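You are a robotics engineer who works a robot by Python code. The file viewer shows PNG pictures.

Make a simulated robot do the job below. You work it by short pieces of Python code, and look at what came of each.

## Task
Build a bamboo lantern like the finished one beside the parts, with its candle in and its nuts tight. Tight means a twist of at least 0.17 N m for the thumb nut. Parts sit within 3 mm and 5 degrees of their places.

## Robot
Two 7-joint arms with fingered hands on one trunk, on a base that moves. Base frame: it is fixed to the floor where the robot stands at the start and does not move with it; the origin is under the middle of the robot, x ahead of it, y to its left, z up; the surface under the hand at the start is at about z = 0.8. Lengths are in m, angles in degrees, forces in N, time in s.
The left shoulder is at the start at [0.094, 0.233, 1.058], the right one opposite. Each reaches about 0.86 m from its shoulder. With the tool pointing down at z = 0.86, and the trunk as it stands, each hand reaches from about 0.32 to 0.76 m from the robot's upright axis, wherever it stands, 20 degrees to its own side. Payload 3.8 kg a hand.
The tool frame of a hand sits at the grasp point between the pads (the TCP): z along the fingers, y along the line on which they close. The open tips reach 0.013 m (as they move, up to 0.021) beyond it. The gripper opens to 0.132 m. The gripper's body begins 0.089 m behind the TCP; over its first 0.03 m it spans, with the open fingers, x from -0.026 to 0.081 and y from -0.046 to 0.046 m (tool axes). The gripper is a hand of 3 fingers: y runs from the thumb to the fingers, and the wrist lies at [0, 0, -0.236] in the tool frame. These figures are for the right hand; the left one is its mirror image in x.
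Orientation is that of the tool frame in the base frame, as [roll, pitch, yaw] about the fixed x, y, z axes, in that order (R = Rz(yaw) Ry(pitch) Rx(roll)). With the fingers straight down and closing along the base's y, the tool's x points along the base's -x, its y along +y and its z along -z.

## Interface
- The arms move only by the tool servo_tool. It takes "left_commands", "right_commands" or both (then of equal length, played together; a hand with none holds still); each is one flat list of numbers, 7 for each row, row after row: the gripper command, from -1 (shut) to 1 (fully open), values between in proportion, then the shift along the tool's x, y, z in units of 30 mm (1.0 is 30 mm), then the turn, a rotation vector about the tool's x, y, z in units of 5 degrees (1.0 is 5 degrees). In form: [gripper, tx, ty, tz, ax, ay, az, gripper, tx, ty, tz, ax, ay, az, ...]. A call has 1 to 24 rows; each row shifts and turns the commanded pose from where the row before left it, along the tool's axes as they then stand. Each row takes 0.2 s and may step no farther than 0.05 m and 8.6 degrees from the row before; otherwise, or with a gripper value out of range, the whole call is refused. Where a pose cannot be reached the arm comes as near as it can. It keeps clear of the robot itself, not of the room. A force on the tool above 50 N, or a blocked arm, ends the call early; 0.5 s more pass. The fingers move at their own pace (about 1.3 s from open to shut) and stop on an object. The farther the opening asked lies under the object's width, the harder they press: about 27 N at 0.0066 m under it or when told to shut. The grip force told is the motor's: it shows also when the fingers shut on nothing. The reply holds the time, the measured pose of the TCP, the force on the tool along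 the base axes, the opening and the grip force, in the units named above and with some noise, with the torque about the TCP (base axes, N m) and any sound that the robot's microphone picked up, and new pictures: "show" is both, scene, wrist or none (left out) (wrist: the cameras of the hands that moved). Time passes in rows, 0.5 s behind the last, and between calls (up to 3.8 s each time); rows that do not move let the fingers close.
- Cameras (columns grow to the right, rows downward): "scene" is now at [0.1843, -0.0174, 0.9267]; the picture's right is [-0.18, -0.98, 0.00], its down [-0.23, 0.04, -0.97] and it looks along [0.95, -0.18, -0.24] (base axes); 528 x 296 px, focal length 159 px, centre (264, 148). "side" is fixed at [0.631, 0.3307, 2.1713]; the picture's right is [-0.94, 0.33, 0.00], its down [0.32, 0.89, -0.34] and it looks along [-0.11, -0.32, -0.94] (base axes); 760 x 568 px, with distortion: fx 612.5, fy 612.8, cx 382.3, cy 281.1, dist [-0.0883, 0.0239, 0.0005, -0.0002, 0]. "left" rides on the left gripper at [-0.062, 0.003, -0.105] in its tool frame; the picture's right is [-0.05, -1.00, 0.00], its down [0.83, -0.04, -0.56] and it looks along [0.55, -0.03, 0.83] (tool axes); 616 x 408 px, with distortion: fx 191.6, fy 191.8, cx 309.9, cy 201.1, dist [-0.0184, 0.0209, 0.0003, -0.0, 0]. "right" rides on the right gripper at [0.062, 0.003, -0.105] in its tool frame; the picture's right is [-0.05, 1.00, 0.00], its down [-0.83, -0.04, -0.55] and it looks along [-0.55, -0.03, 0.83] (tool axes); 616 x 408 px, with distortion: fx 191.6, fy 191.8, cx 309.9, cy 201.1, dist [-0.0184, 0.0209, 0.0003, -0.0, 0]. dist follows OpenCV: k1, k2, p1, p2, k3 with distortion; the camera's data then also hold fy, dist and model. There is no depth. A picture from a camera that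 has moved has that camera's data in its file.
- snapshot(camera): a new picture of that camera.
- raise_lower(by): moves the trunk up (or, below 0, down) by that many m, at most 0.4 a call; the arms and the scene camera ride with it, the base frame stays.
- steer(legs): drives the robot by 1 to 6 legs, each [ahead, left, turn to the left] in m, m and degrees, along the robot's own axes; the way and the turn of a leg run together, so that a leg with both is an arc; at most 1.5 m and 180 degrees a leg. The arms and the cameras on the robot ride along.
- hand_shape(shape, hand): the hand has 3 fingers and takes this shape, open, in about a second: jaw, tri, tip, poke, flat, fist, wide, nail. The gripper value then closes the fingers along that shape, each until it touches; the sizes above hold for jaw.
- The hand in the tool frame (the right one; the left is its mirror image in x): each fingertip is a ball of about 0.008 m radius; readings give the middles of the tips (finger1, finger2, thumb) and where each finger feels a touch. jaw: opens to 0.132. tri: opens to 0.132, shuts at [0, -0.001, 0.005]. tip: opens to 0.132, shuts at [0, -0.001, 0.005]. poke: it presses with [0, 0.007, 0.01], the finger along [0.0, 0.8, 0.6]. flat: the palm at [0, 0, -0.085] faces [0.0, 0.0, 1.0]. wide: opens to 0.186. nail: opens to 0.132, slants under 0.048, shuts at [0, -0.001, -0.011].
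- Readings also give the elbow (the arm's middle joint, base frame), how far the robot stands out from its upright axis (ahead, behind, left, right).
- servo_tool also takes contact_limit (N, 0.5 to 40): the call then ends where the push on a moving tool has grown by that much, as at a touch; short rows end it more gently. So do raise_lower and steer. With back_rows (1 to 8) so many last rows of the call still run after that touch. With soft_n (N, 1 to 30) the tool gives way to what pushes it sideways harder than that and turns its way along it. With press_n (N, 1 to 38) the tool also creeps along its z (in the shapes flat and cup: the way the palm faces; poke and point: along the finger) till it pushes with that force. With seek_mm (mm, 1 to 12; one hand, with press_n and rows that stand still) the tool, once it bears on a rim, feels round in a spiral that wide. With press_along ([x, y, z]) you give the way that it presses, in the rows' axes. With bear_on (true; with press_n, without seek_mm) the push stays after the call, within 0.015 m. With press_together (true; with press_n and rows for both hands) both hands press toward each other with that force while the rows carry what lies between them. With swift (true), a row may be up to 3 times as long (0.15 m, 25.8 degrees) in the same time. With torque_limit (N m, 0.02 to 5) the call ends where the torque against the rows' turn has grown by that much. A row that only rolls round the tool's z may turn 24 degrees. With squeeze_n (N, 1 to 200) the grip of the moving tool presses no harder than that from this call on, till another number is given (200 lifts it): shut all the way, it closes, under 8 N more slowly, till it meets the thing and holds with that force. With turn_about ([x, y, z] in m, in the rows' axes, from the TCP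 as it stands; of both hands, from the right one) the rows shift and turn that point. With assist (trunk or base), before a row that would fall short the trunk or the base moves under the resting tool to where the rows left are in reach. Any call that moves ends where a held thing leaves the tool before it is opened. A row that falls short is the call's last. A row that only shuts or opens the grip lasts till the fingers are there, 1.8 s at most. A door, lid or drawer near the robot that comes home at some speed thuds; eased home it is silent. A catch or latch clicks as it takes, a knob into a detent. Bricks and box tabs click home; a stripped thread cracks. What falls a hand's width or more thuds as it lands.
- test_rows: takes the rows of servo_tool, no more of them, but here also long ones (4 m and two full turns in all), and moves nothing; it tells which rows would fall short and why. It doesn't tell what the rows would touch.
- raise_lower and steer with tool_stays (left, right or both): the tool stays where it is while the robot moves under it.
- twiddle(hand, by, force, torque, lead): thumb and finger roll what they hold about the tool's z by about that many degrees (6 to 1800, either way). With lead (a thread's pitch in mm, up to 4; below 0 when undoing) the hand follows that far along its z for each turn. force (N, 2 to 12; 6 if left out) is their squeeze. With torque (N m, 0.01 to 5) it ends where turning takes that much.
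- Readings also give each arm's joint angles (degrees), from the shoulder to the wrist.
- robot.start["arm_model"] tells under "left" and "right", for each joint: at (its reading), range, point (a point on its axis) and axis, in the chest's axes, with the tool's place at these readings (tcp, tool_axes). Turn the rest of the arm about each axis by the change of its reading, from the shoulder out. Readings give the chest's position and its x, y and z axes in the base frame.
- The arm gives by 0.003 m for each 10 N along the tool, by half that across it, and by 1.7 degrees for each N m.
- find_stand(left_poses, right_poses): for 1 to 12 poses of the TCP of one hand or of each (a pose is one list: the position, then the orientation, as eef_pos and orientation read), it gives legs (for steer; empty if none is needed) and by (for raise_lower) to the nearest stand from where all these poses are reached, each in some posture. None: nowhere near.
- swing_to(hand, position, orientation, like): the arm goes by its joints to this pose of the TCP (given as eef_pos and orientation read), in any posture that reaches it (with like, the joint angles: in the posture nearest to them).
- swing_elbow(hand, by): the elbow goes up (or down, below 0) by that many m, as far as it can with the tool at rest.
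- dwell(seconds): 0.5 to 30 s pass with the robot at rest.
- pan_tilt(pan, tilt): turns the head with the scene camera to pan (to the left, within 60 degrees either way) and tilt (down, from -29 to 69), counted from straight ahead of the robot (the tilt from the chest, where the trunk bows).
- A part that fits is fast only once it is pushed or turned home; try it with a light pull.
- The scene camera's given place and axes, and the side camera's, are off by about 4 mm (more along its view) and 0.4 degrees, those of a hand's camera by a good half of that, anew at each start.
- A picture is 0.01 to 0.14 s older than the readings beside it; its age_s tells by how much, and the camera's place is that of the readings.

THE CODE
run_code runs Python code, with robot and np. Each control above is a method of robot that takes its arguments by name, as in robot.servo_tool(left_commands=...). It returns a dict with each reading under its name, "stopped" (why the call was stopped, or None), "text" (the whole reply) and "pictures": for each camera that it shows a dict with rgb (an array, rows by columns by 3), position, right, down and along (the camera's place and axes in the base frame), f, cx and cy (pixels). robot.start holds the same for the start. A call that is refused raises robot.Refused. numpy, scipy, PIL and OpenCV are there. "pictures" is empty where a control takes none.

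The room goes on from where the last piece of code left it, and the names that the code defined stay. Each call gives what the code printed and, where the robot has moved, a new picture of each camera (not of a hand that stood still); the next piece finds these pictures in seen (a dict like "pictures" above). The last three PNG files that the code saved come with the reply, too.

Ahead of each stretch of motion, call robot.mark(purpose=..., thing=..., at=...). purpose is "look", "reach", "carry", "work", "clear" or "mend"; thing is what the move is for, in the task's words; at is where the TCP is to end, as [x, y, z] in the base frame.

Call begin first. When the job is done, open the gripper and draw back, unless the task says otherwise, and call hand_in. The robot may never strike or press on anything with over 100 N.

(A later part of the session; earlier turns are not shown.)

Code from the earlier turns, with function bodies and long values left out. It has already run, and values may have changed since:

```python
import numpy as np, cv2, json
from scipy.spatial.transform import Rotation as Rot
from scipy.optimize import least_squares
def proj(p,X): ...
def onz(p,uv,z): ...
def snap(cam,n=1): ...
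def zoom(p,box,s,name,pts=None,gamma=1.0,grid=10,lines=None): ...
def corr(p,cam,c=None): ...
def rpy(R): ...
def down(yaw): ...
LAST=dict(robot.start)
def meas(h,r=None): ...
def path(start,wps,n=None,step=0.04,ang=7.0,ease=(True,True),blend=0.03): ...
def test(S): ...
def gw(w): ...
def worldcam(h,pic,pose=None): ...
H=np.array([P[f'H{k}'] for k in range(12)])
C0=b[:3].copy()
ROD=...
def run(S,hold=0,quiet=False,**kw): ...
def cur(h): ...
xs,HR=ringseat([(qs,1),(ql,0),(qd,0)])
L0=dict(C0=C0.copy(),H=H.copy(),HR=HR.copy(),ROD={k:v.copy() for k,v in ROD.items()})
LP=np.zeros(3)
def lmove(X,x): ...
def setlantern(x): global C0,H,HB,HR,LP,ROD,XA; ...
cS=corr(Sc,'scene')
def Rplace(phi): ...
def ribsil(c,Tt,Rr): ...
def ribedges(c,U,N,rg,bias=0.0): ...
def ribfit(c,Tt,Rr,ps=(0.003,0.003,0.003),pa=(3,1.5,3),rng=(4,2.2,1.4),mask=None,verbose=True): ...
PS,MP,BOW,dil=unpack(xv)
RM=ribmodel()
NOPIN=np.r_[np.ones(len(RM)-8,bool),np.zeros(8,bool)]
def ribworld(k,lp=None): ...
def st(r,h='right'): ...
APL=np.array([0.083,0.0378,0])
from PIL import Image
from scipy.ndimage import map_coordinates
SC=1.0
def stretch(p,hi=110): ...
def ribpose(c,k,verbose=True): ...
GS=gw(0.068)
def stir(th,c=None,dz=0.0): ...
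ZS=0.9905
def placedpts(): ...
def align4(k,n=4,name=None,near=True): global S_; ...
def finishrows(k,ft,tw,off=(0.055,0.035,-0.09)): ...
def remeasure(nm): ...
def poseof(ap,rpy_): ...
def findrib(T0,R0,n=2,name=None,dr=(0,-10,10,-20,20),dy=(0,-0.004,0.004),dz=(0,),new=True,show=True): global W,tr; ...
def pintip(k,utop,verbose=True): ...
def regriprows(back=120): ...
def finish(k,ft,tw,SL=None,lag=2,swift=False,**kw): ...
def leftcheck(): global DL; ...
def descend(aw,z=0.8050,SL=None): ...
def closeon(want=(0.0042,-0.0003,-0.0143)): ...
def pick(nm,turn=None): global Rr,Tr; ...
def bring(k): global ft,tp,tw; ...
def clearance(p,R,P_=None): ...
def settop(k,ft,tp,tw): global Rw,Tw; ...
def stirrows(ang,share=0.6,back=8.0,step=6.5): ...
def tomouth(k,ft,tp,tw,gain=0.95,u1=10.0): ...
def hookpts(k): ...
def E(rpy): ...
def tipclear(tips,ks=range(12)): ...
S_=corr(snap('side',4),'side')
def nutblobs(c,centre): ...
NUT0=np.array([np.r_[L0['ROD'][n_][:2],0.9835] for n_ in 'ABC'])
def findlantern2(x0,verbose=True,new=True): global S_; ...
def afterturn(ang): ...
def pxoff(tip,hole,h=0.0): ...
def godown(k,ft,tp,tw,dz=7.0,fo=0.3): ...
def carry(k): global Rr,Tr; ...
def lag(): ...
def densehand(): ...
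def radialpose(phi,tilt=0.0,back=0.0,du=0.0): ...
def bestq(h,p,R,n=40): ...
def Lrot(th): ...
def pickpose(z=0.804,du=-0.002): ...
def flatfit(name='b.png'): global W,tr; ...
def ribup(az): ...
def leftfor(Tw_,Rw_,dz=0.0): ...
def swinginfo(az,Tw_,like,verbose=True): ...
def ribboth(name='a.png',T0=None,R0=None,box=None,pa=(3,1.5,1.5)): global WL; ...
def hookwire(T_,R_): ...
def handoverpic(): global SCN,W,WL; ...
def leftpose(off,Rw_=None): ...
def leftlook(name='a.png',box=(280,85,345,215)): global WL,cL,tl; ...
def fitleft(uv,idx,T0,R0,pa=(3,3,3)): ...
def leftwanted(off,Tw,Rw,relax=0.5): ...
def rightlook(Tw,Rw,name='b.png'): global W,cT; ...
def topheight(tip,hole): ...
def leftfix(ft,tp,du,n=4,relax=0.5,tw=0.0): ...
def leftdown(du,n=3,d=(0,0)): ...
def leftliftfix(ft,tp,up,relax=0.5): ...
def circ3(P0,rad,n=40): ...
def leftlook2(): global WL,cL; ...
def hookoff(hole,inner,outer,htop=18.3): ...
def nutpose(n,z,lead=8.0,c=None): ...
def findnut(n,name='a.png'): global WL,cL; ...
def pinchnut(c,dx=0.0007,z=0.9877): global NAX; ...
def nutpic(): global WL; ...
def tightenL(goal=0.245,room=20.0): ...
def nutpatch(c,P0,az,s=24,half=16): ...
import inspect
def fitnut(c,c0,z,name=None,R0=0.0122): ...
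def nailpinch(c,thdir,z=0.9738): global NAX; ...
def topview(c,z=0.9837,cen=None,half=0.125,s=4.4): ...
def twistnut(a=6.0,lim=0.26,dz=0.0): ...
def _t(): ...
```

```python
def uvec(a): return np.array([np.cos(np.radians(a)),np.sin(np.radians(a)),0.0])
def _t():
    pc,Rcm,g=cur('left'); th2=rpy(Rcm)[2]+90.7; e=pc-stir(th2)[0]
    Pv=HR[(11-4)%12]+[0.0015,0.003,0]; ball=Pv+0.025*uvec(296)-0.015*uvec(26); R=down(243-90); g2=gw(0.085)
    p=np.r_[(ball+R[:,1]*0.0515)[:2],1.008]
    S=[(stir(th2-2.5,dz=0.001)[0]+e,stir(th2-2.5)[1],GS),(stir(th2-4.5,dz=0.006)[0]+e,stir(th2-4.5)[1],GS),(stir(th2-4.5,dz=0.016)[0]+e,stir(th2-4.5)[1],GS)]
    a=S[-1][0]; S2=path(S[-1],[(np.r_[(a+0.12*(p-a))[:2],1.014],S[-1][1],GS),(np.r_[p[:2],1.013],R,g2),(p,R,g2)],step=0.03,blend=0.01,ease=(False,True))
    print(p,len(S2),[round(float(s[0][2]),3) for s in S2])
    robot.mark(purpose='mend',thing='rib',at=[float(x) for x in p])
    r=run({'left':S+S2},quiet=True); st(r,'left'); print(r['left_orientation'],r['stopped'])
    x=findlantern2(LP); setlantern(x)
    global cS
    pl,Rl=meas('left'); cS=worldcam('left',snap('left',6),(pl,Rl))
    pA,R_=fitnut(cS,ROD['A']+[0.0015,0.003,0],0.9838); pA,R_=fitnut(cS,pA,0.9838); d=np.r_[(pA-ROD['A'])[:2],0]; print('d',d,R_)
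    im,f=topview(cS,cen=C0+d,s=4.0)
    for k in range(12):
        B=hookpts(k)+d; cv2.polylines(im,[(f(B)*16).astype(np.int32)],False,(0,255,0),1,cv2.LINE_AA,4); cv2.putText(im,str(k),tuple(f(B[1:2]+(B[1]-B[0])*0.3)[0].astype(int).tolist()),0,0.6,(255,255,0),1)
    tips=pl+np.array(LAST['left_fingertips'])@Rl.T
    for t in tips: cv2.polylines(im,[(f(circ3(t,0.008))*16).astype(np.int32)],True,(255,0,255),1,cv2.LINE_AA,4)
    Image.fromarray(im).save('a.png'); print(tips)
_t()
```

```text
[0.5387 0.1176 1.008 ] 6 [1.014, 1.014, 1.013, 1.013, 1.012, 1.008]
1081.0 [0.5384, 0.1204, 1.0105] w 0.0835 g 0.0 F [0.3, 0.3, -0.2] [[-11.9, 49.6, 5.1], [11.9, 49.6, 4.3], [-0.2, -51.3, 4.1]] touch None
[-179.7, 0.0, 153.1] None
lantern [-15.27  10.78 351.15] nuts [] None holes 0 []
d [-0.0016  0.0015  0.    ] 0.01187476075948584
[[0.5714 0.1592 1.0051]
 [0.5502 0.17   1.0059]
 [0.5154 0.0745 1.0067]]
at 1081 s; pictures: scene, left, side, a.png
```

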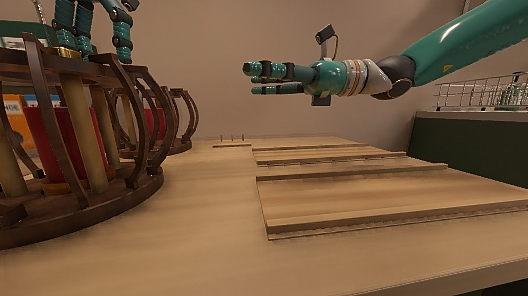

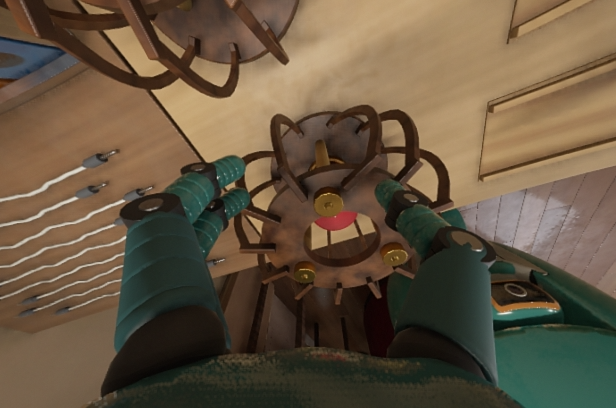

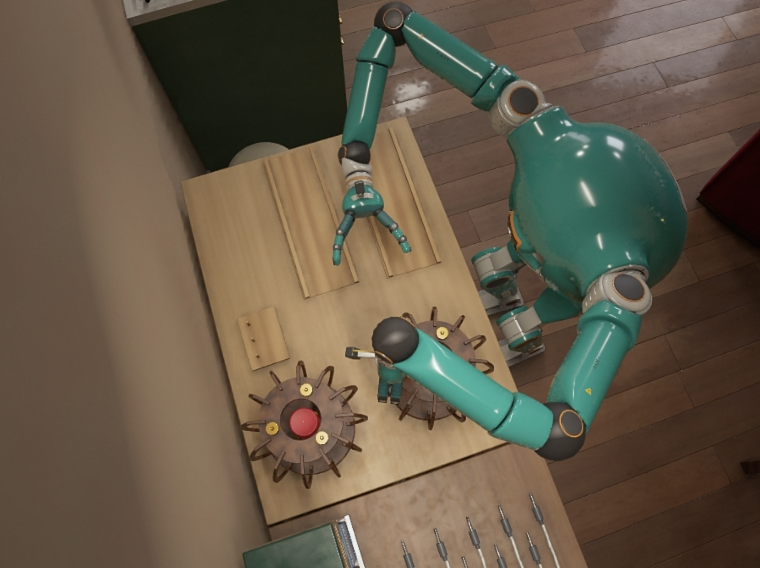

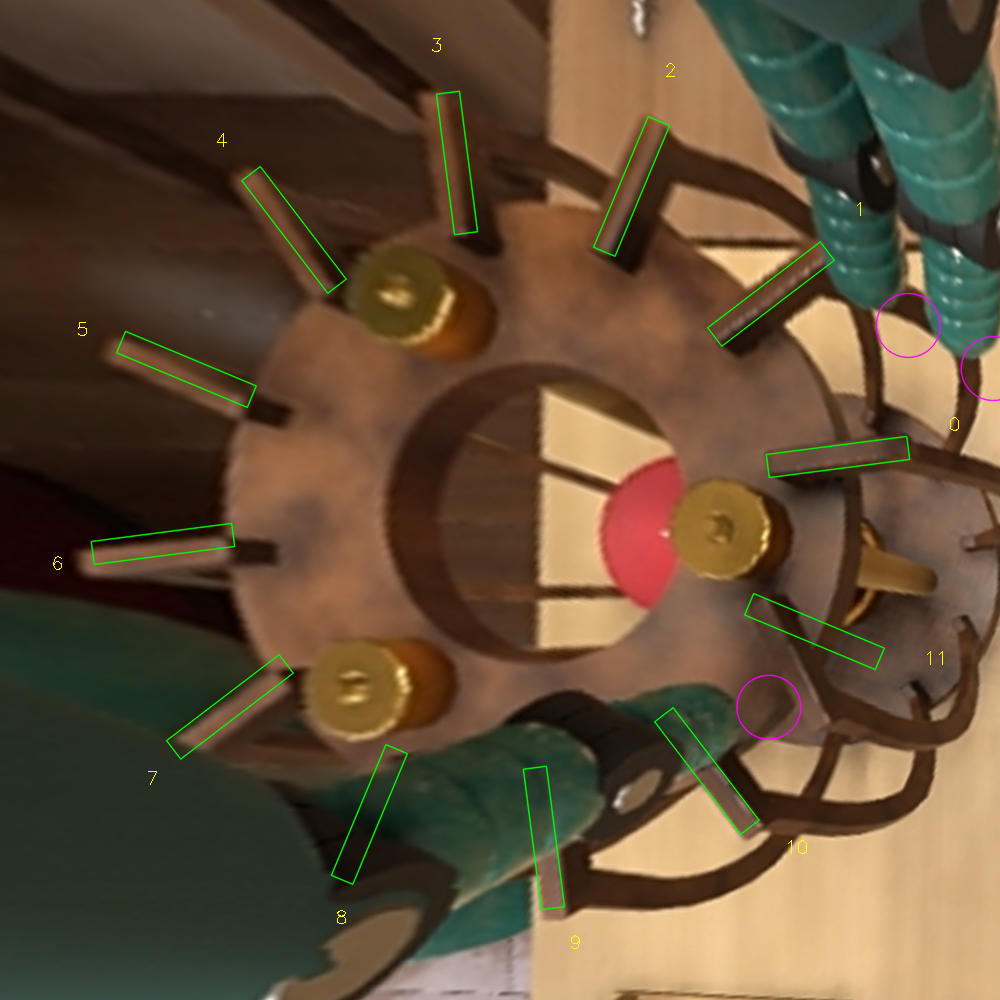

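```python
def hookangle(c,k,d,z=0.9837,name=None,s=14):
    """rectified view of hook k (its right place upright, outer end up) with rays every 5 degrees from the pin"""
    Pv=HR[(k-4)%12]+d; az=np.degrees(np.arctan2(*(H[k]-C0)[1::-1])); gx=np.arange(-22,22,1/s); gy=np.arange(-12,48,1/s); X,Y=np.meshgrid(gx,gy[::-1])
    Pw=np.r_[Pv[:2],z]+(X.reshape(-1,1)*uvec(az-90)+Y.reshape(-1,1)*uvec(az))*1e-3; U=proj(c,Pw).astype(np.float32); im=stretch(c,150); im=im['rgb'] if isinstance(im,dict) else im
    im=np.ascontiguousarray(cv2.remap(im,U[:,0].reshape(X.shape),U[:,1].reshape(X.shape),cv2.INTER_CUBIC)); f=lambda x,y:(int((x+22)*s),int((48-y)*s))
    for sx in (-2.9,2.9):
        for y0,y1 in ((-9,-5.5),(33,47)): cv2.line(im,f(sx,y0),f(sx,y1),(0,255,0),1)
    for a in range(-15,16,5): cv2.line(im,f(42*np.sin(np.radians(a)),42*np.cos(np.radians(a))),f(47*np.sin(np.radians(a)),47*np.cos(np.radians(a))),(255,255,0),1)
    if name: Image.fromarray(im).save(name)
    return im
def lookhook(k=11,n='A'):
    global cS,DS
    pl,Rl=meas('left'); cS=worldcam('left',snap('left',8),(pl,Rl))
    pA,R_=fitnut(cS,ROD[n]+DS,0.9838); pA,R_=fitnut(cS,pA,0.9838); DS=np.r_[(pA-ROD[n])[:2],0]; print('d',DS,R_,'thumb',(pl+Rl@np.array(LAST['left_fingertips'][2])).round(4))
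    return hookangle(cS,k,DS)
def _t():
    global DS
    DS=np.array([-0.0016,0.0015,0])
    pc,R,g=cur('left'); tb=R@np.array([-0.0002,-0.0513,0.0041])
    a=np.array([0.5127,0.0682,0.9845])-tb; b=np.array([0.5334,0.0748,0.9845])-tb
    S=[(np.r_[(pc+0.7*(a-pc))[:2],1.003],R,g),(np.r_[a[:2],0.998],R,g),(a+[0,0,0.003],R,g),(a,R,g)]
    r=run({'left':S},quiet=True,contact_limit=2.5); st(r,'left')
    if r['stopped'] or r.get('left_touch') is not None or r['left_eef_pos'][2]<0.9865: print(r['stopped']); return
    robot.mark(purpose='mend',thing='rib',at=[float(x) for x in b])
    fs=np.array([0.08,0.2,0.33,0.46,0.59,0.71,0.82,0.91,0.97,1.0]); mid=np.array([0.001,-0.002,0])
    r=run({'left':[(a+(b-a)*f+mid*4*f*(1-f),R,g) for f in fs]},quiet=True,contact_limit=3); st(r,'left'); print(r['stopped'])
    Image.fromarray(np.hstack([lookhook(11),hookangle(cS,0,DS)])).save('a.png')
_t()
```

```text
1082.3 [0.5352, 0.1147, 0.9885] w 0.0835 g 0.0 F [-0.2, 0.8, -0.6] [[-11.9, 49.6, 5.1], [11.9, 49.6, 4.3], [-0.2, -51.3, 4.1]] touch None
1084.7 [0.5556, 0.1208, 0.9894] w 0.0835 g 0.2 F [0.1, -0.9, -0.6] [[-11.9, 49.6, 5.1], [11.9, 49.6, 4.3], [-0.2, -51.3, 4.1]] touch None
None
d [-0.0018  0.0016  0.    ] 0.011746072259740302 thumb [0.5326 0.0749 0.9856]
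at 1085 s; pictures: scene, left, side, a.png
```

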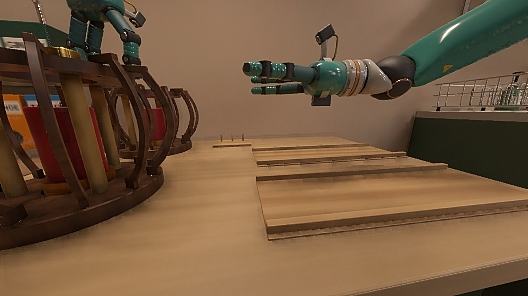

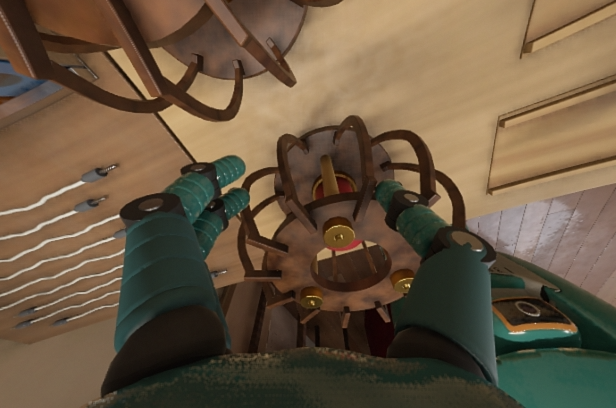

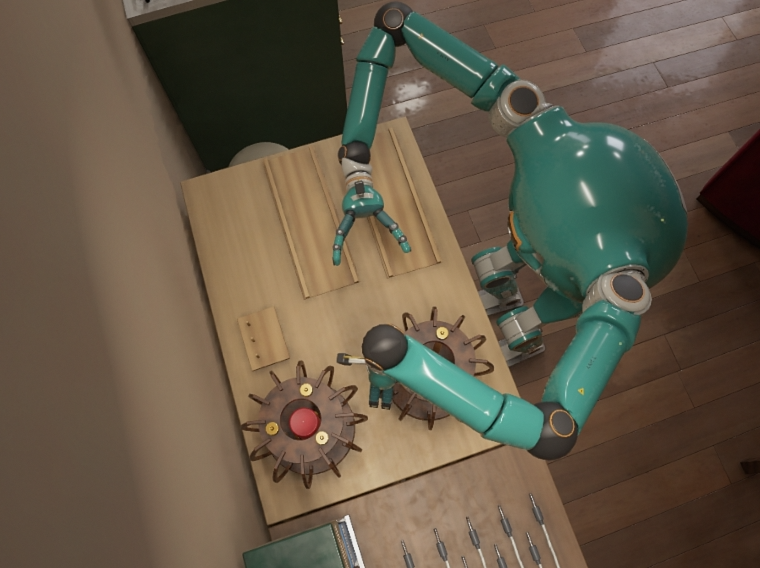

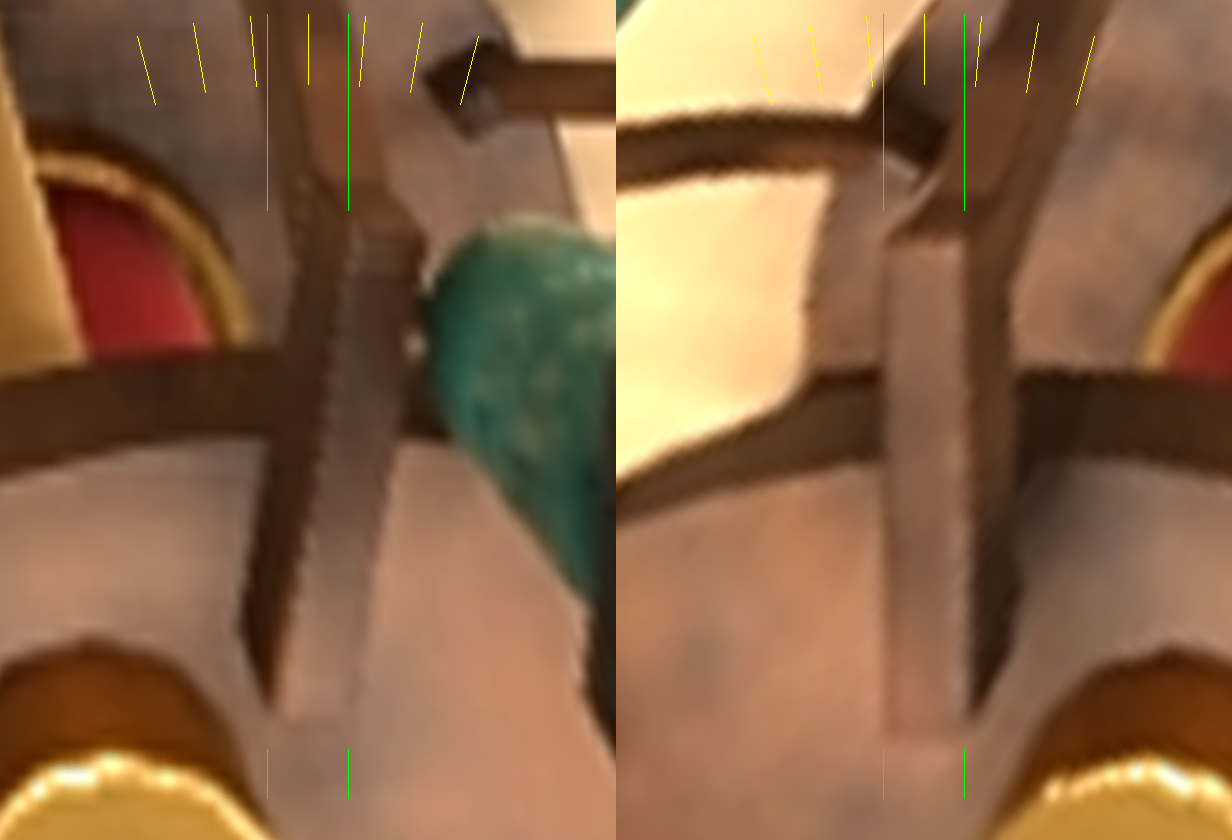

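```python
def _t():
    pc,R,g=cur('left')
    r=run({'left':[(pc,R,gw(0.0795))]*2},quiet=True,squeeze_n=2); st(r,'left'); print(r['stopped'])
    Image.fromarray(np.hstack([lookhook(11),hookangle(cS,0,DS)])).save('a.png')
_t()
```

```text
1085.6 [0.5556, 0.1208, 0.9893] w 0.0809 g 0.1 F [0.8, 0.5, -0.3] [[-12.5, 49.7, 5.6], [12.4, 47.9, 4.8], [-0.1, -48.7, 3.8]] touch None
None
d [-0.0018  0.0015  0.    ] 0.011789891143398096 thumb [0.5336 0.0773 0.9858]
at 1086 s; pictures: scene, side, a.png
```

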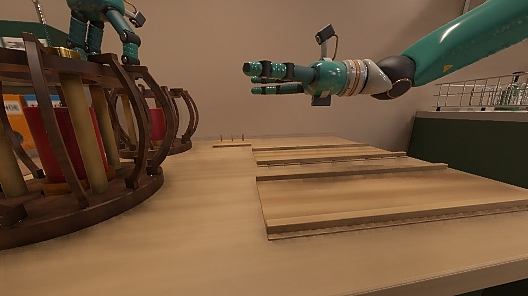

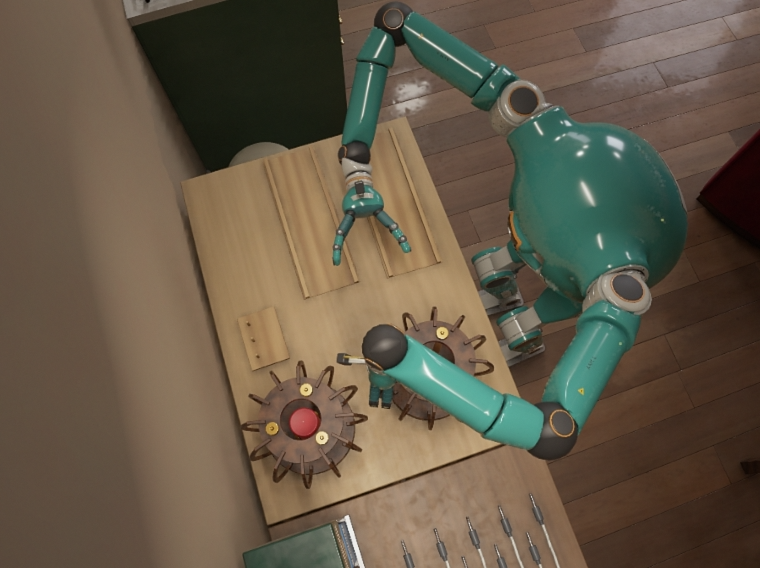

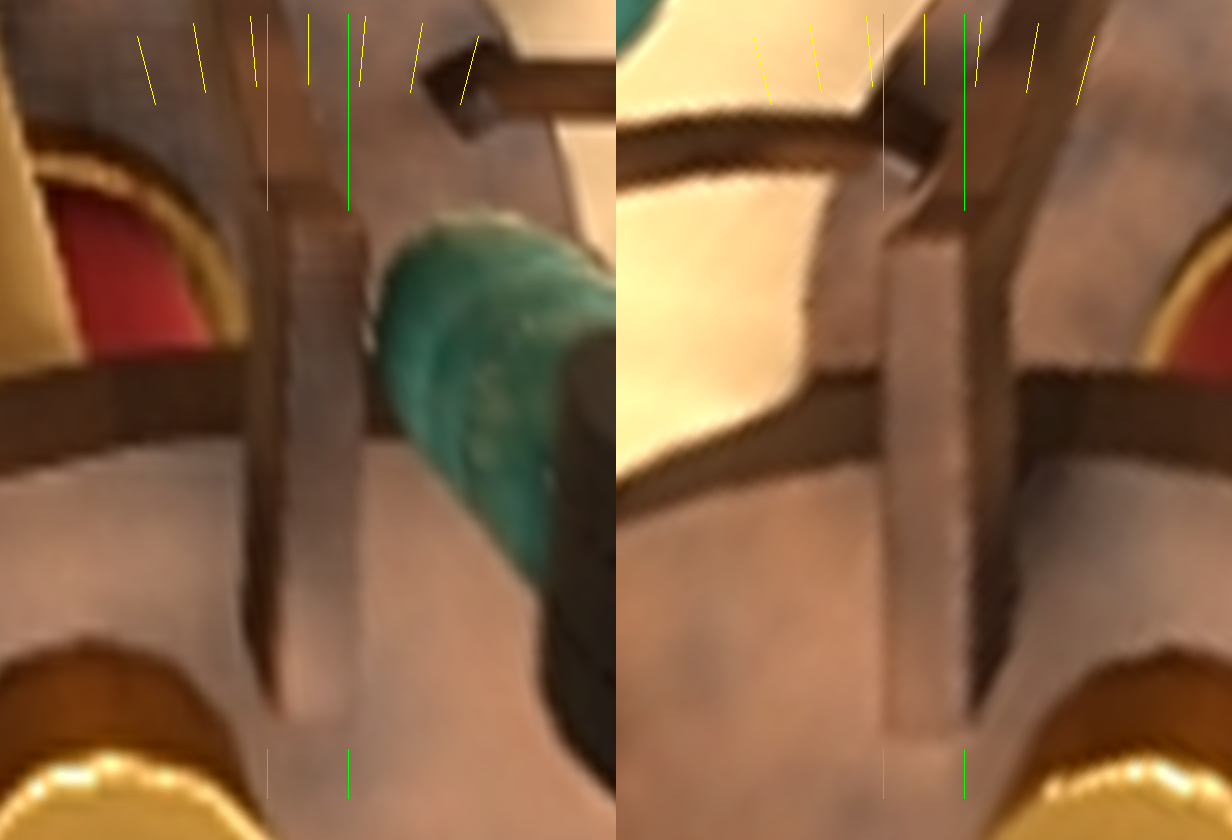

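```python
def _t():
    global S_
    S_=corr(snap('side',8),'side')
    ims=[]
    for k in range(12):
        im=hookangle(cS,k,DS,s=6); cv2.putText(im,str(k),(5,20),0,0.7,(0,255,255),2); ims.append(im)
    Image.fromarray(np.vstack([np.hstack(ims[:6]),np.hstack(ims[6:])])).save('a.png')
    for k in range(12): ribpose(S_,k)
    u=proj(S_,C0+[0,0,0.12])[0]; zoom(stretch(S_,220),(u[0]-75,u[1]-75,u[0]+75,u[1]+75),7,'b.png',None,0.8,20,[proj(S_,hookpts(k)) for k in range(12)])
_t()
```

```text
rib 0 apex off [ 0.  -0.1 -0.2] twist [ 0.3 -0.   0. ] (np.int64(2), np.float64(0.052270862648696466))
  rib 1 apex off [ 0.1 -2.2  0.4] twist [ 2.1 -1.3  0. ] (np.int64(88), np.float64(0.1701514808310734))
  rib 2 apex off [ 0.  -1.2  0.1] twist [-4.2  0.   0.4] (np.int64(68), np.float64(0.17009194968148325))
  rib 3 apex off [-0.   0.2  0. ] twist [ 0.2  0.  -0. ] (np.int64(1), np.float64(0.22656528572145257))
  rib 4 apex off [-0. -0. -0.] twist [-0.  0.  0.] (np.int64(0), np.float64(nan))
  rib 5 apex off [ 0.2 -0.   2. ] twist [-2.9  0.2  0.1] (np.int64(115), np.float64(0.16621097737947743))
  rib 6 apex off [0.2 0.6 1.9] twist [-2.6  0.1  0. ] (np.int64(108), np.float64(0.153027718672191))
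  rib 7 apex off [-0.  -0.4  0.3] twist [ 2.3  1.6 -0.1] (np.int64(102), np.float64(0.12743019173847697))
  rib 8 apex off [0.1 1.2 0.7] twist [-0.9  0.3  0.2] (np.int64(104), np.float64(0.17579404174776023))
  rib 9 apex off [0.1 1.2 0.8] twist [1.6 0.1 0.1] (np.int64(109), np.float64(0.13067788444910577))
  rib 10 apex off [-0.  0.  0.] twist [-1.1 -0.  -0. ] (np.int64(3), np.float64(0.028059928867251664))
  rib 11 apex off [ 0.  -0.2 -0.4] twist [ 5.  -0.5  0. ] (np.int64(53), np.float64(0.23799488206794028))
at 1086 s; pictures: a.png, b.png
```

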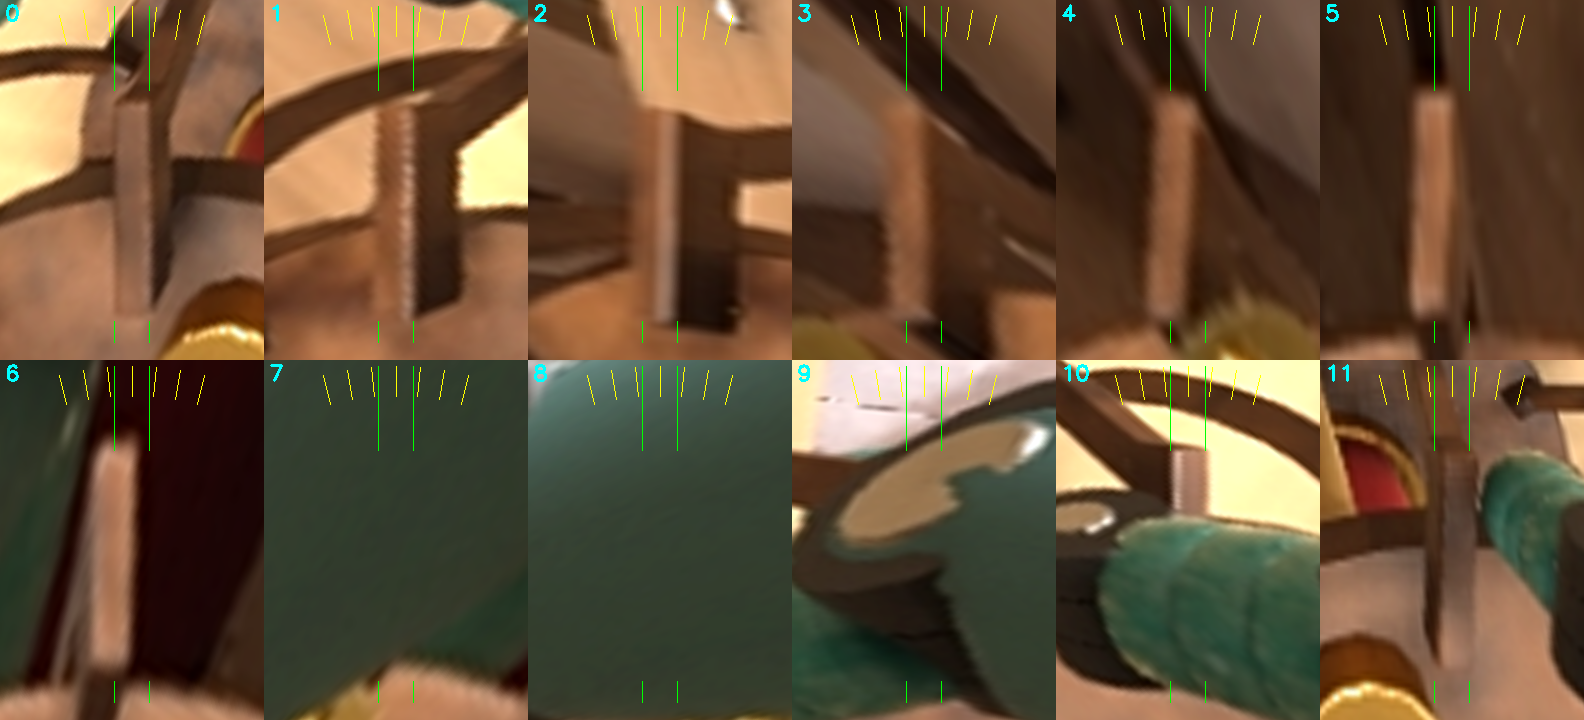

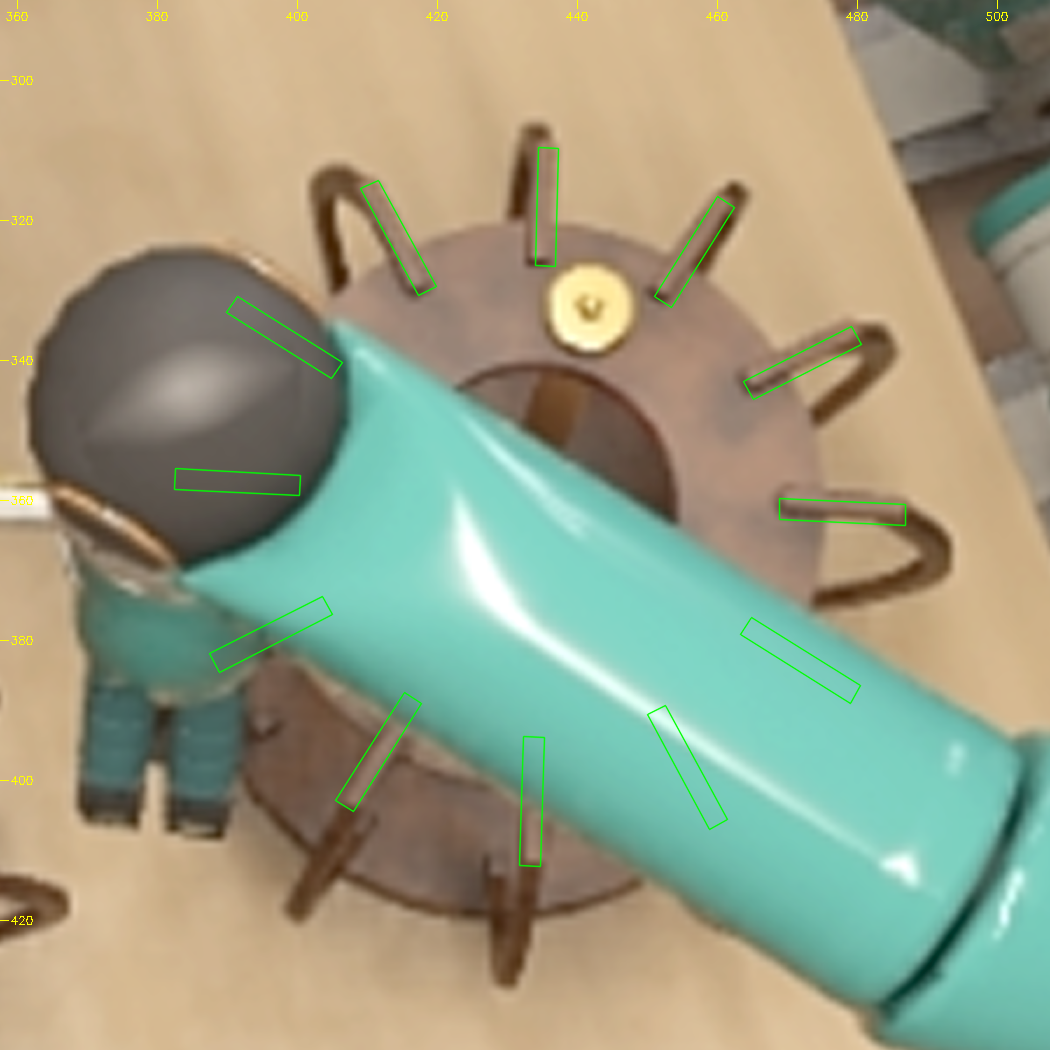

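```python
def _t():
    pc,R,g=cur('left'); back=-R[:,1]
    S=[(pc+back*0.0015,R,gw(0.084)),(pc+back*0.004+[0,0,0.003],R,gw(0.086)),(pc+back*0.005+[0,0,0.012],R,gw(0.086)),(pc+back*0.005+[0,0,0.026],R,gw(0.088))]
    end=np.array([0.44,0.35,1.08])
    S2=path(S[-1],[(np.r_[pc[:2]+[-0.008,0.01],1.055],R,gw(0.10)),(end,R,1.0)],step=0.04,blend=0.04,ease=(False,True))
    r=test({'left':S+S2})
    if 'every row is in reach' not in r['text']: return
    robot.mark(purpose='clear',thing='lantern',at=[float(x) for x in end])
    r=run({'left':S+S2},squeeze_n=22)
    x=findlantern2(LP); setlantern(x)
    global S_
    S_=corr(snap('side',10),'side')
    for k in range(12): ribpose(S_,k)
    u=proj(S_,C0+[0,0,0.12])[0]; zoom(stretch(S_,220),(u[0]-75,u[1]-75,u[0]+75,u[1]+75),7,'b.png',None,0.8,20,[proj(S_,hookpts(k)) for k in range(12)])
_t()
```

```text
test: every row is in reach
left fingertips at the last pose, as now bent (base frame): [[0.471, 0.388, 1.075], [0.45, 0.399, 1.075], [0.417, 0.308, 1.076]]
t 1088.7 stopped: None
  left [0.4379, 0.3484, 1.0803] [-179.7, 0.1, 152.9] F [0.2, -0.4, -0.2] T [0.03, -0.01, -0.02] w 0.132 g 0.1 q [144.9, 101.7, -85.0, 93.4, -68.6, 115.9, -90.5]
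  | left joints allow a turn about the tool's z of: [80.0, -260.0]
lantern [-15.41   9.68 352.26] nuts [0, 1] [[-0.0, -0.01], [0.0, 0.02]] holes 0 []
  rib 0 apex off [ 0.1 -0.5 -0.6] twist [-0.6  0.1 -1.1] (np.int64(109), np.float64(0.13193054264300436))
  rib 1 apex off [ 0.1 -1.7 -0.8] twist [ 2.6 -1.7  0.1] (np.int64(94), np.float64(0.14654929819567872))
  rib 2 apex off [ 0.  -1.2 -1.6] twist [-1.7 -0.6 -0.4] (np.int64(98), np.float64(0.13507368605896436))
  rib 3 apex off [ 0.1 -0.4  1.8] twist [ 1.2 -0.3 -0.4] (np.int64(99), np.float64(0.11629488359720336))
  rib 4 apex off [-0.2 -0.3 -2.2] twist [-4.7 -0.3 -0.5] (np.int64(111), np.float64(0.10081595104729081))
  rib 5 apex off [-0.   0.4 -1.2] twist [-3.4  0.1 -0.1] (np.int64(115), np.float64(0.17021480048331214))
  rib 6 apex off [-0.   0.6 -1.4] twist [-3.9  0.2 -0.2] (np.int64(109), np.float64(0.13999996553812338))
  rib 7 apex off [ 0.   0.6 -2.3] twist [-4.   0.1  0.1] (np.int64(109), np.float64(0.22370995393077037))
  rib 8 apex off [ 0.1  0.3 -1.9] twist [-1.8  0.3  0.1] (np.int64(104), np.float64(0.16101804416555973))
  rib 9 apex off [ 0.1  0.2 -1.2] twist [0.7 0.1 0.1] (np.int64(109), np.float64(0.12396317154649122))
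  rib 10 apex off [ 0.1  0.1 -1.1] twist [-0.2  0.3 -0.2] (np.int64(113), np.float64(0.10862524273761444))
  rib 11 apex off [ 0.2 -0.1 -1.8] twist [-0.7  0.1 -0.3] (np.int64(114), np.float64(0.15835665266143795))
at 1089 s; pictures: scene, left, side, b.png
```

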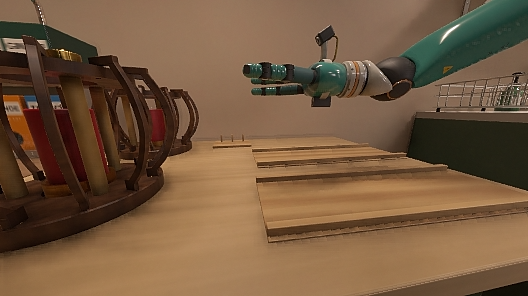

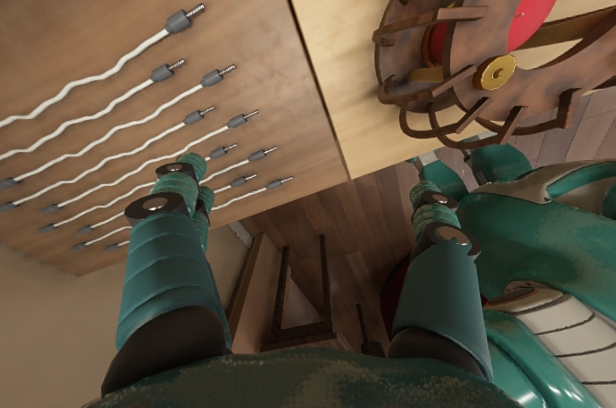

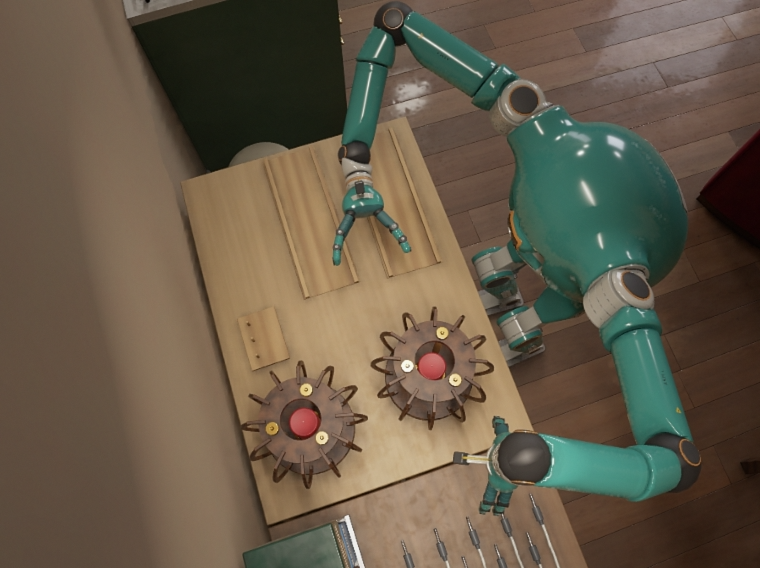

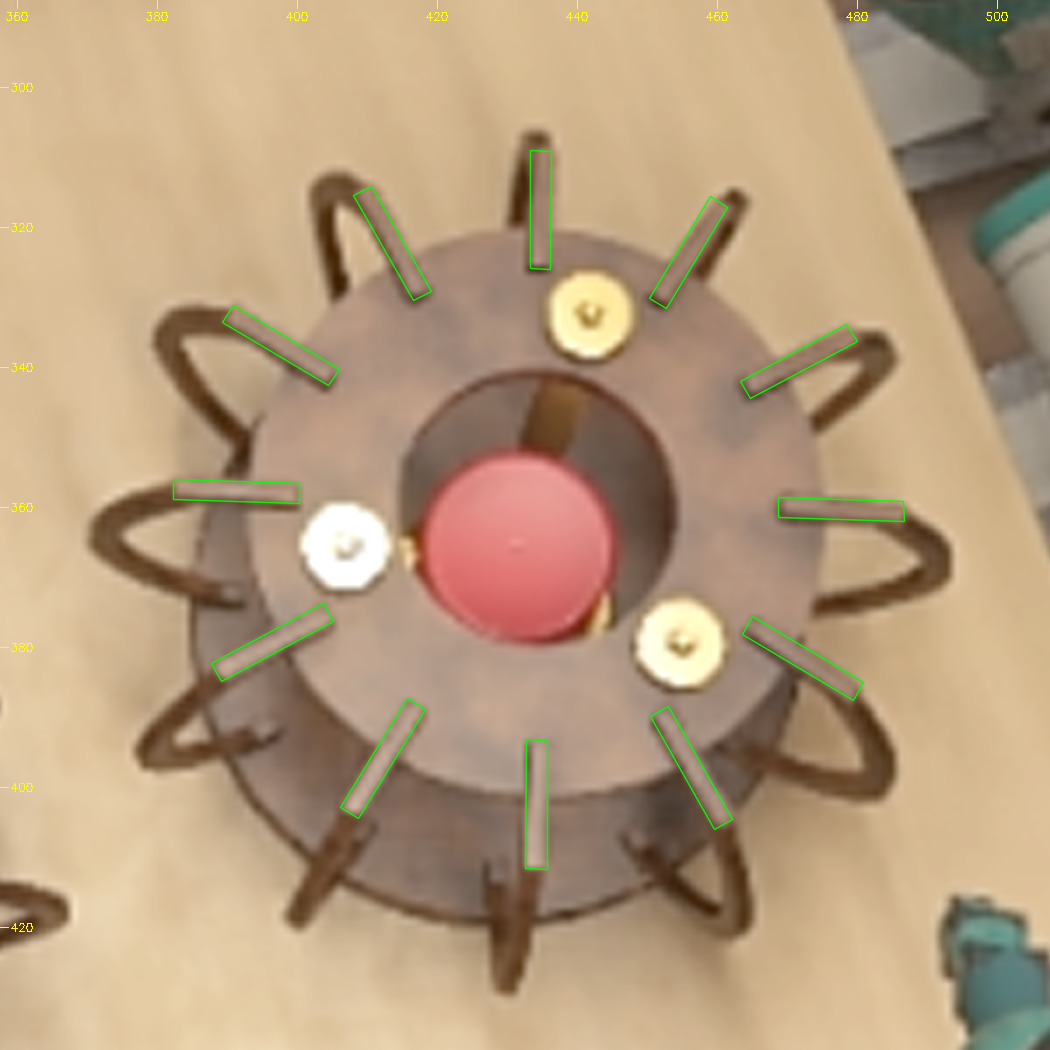

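```python
print(NUT0, L0['C0'], RM.shape, NOPIN.sum())
def _t():
    r=snap('right',10); zoom(stretch(r,170),(180,85,490,245),4.8,'a.png',None,0.75,20)
    zoom(stretch(S_,220),(230,290,510,500),5,'b.png',None,0.8,20)
_t()
```

```text
[[0.5211 0.1152 0.9835]
 [0.4361 0.1619 0.9835]
 [0.4381 0.0649 0.9835]] [0.4651 0.114  0.8235] (153, 5) 145
at 1089 s; pictures: a.png, b.png
```

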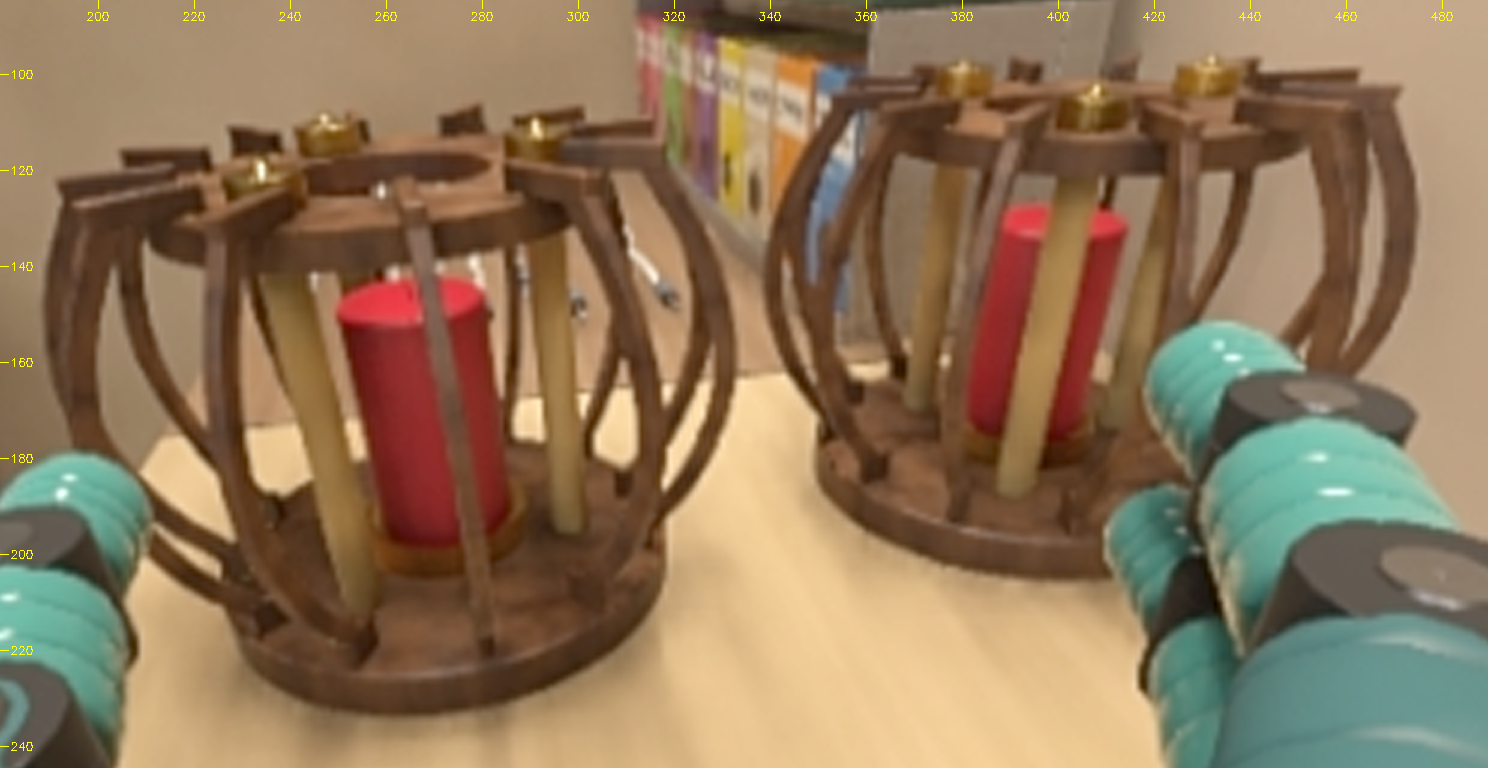

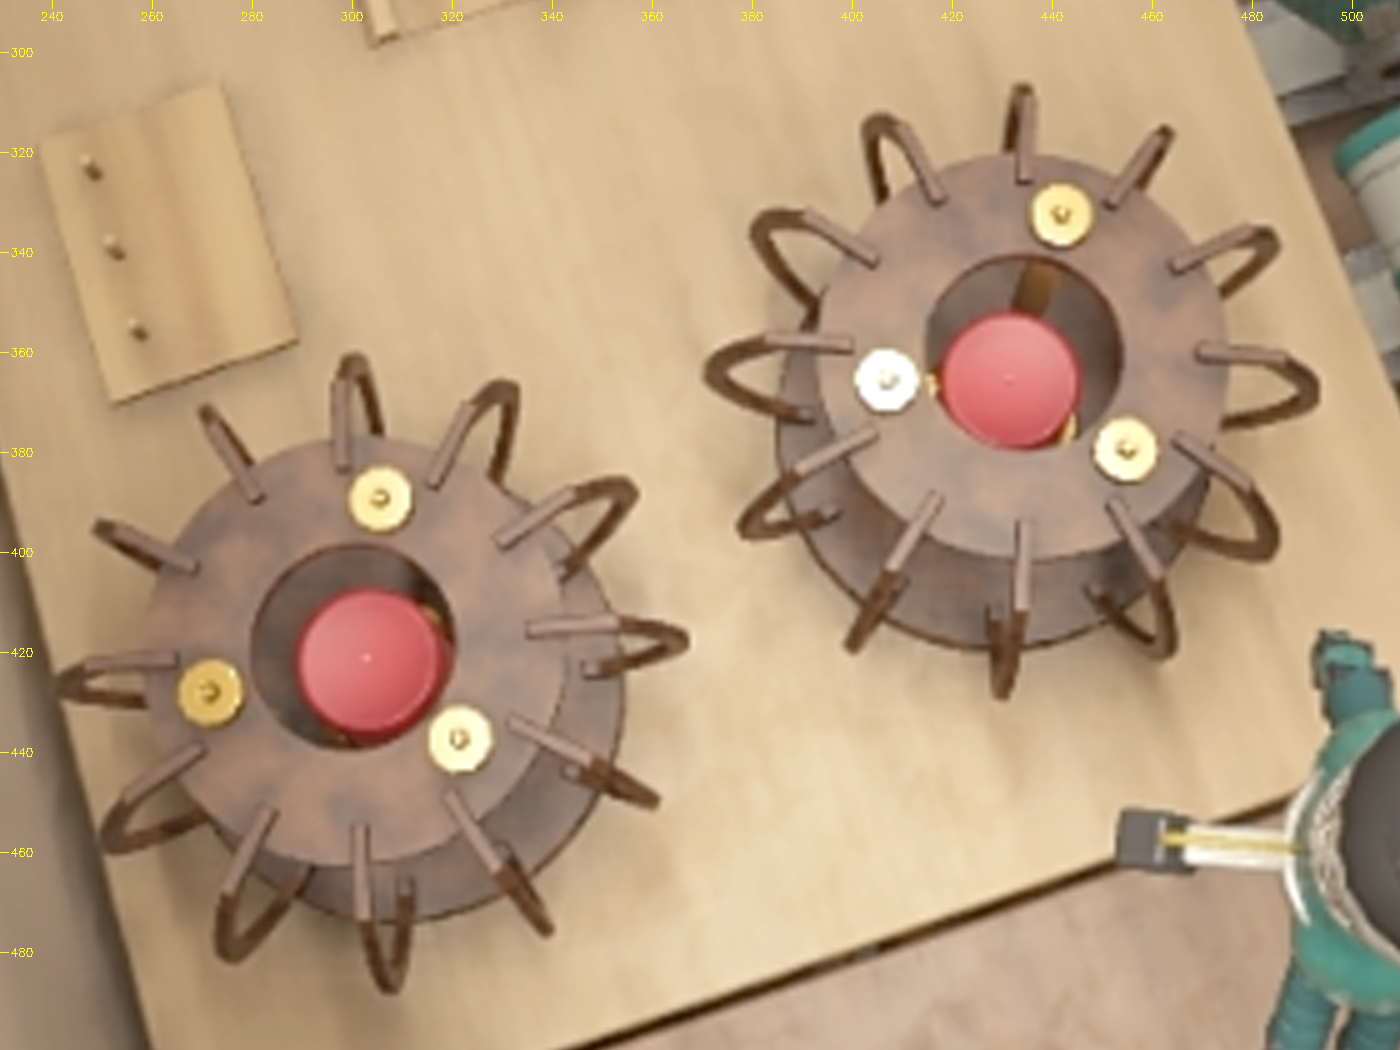

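```python
def jointfit(c,x0,label,name):
    x=np.r_[x0,0.0,np.zeros(12)]   # dx,dy,angle,edge bias,12 swings
    def pose(x,k):
        Hk,Rd=ribworld(k,x[:3]); top=lmove(L0['HR'][(k-4)%12],x[:3]); ax=top-Hk; ax/=np.linalg.norm(ax)
        return Hk,Rot.from_rotvec(ax*np.radians(x[4+k])).as_matrix()@Rd
    im=c['rgb'].astype(float); f=cv2.GaussianBlur(im[...,1]-0.55*im[...,2],(0,0),0.4); t=np.linspace(0,2*np.pi,48,endpoint=False); e=np.c_[np.cos(t),np.sin(t),0*t]; rr=np.arange(8.5,16,0.05)*1e-3
    N3=[]
    for p in lmove(NUT0,x[:3]):
        cc=p.copy()
        for it in range(4):
            pts=np.array([cc+rr[np.argmin(np.gradient(cv2.GaussianBlur(map_coordinates(im[...,0]+im[...,1],proj(c,cc+rr[:,None]*d).T[::-1],order=3)[None],(0,0),6)[0]))]*d for d in e])
            s=least_squares(lambda y:(np.linalg.norm(pts[:,:2]-y[:2],axis=1)-y[2])*1e3,np.r_[cc[:2],0.012],loss='cauchy',f_scale=0.3).x; cc=np.r_[s[:2],p[2]]
        N3.append(cc)
    N3=np.array(N3); x[:3]=least_squares(lambda y:((lmove(NUT0,y)-N3)[:,:2]*1e3).ravel(),x[:3]).x; xn=x[:3].copy()
    print(label,'from nuts',xn.round(2),((lmove(NUT0,xn)-N3)[:,:2]*1e3).round(2).tolist())
    msk=NOPIN&(RM[:,0]>25)
    for rg in (2.2,1.4,1.0,0.9):
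        obs=[]
        for k in range(12):
            Tt,Rr=pose(x,k); Xl,U,N=ribsil(c,Tt,Rr); Uo,ok,wt=ribedges(c,U,N,rg,x[3]); ok&=msk
            X=Tt+Xl@Rr.T; cen=lmove(L0['C0'],x[:3]); v=c['position']-X; q=X+v*((0.9738-X[:,2])/v[:,2])[:,None]; ok&=~((np.linalg.norm((q-cen)[:,:2],axis=1)<0.085)&(X[:,2]<0.972))
            obs.append((Xl[ok],Uo[ok],N[ok],wt[ok]))
        def fr(x):
            o=[]
            for k,(Xl,Uo,N,wt) in enumerate(obs):
                Tt,Rr=pose(x,k); o.append((((Uo-proj(c,Tt+Xl@Rr.T))*N).sum(1)-x[3])*wt/0.35)
            return np.r_[np.concatenate(o),((lmove(NUT0,x[:3])-N3)[:,:2]*1e3/0.1).ravel(),x[4:]/10]
        x=least_squares(fr,x,loss='soft_l1').x
    print(label,'joint',x[:4].round(2),'\n   swing',x[4:].round(1),'n',[len(o[0]) for o in obs])
    L=[]
    for k in range(12):
        Tt,Rr=pose(x,k); L.append(ribsil(c,Tt,Rr)[1][msk][::3])
    u=proj(c,lmove(L0['C0'],x[:3])+[0,0,0.12])[0]; imz=zoom(stretch(c,220),(u[0]-70,u[1]-70,u[0]+70,u[1]+70),9,None,None,0.8,20)
    for U in L:
        for a,b in U: cv2.circle(imz,(int(round(9*(a-round(u[0]-70))+4)),int(round(9*(b-round(u[1]-70))+4))),1,(0,255,0),-1)
    Image.fromarray(imz).save(name); return x
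def _t():
    global XJ
    XJ=jointfit(S_,LP,'built','a.png')
    d=(np.array([0.7337,0.146])-L0['C0'][:2])*1e3
    p=onz(S_,(271.7,428),0.9835)[0]; a=np.degrees(np.arctan2(p[1]-0.146,p[0]-0.7337))-1.2; print(a)
    jointfit(S_,np.r_[d,a],'model','b.png')
_t()
```

```text
built from nuts [-15.47   9.42 352.53] [[0.04, -0.09], [-0.1, -0.02], [0.07, 0.11]]
built joint [-15.97   9.22 352.62  -0.35] 
   swing [-0.9 -2.1 -3.5  0.7 -4.7 -3.3 -3.1 -3.8 -3.2 -2.4 -1.7 -2.7] n [112, 87, 96, 101, 113, 116, 105, 100, 97, 110, 121, 117]
-2.6605833354071073
model from nuts [268.9   30.11  -0.83] [[0.0, 0.1], [0.08, -0.14], [-0.08, 0.05]]
model joint [269.05  30.06  -0.84  -0.39] 
   swing [ 0.4 -0.2 -0.4 -0.4 -0.3 -0.4 -0.1 -0.2 -0.1 -0.3 -0.   0.1] n [111, 105, 117, 92, 83, 112, 109, 104, 98, 84, 106, 106]
at 1089 s; pictures: a.png, b.png
```

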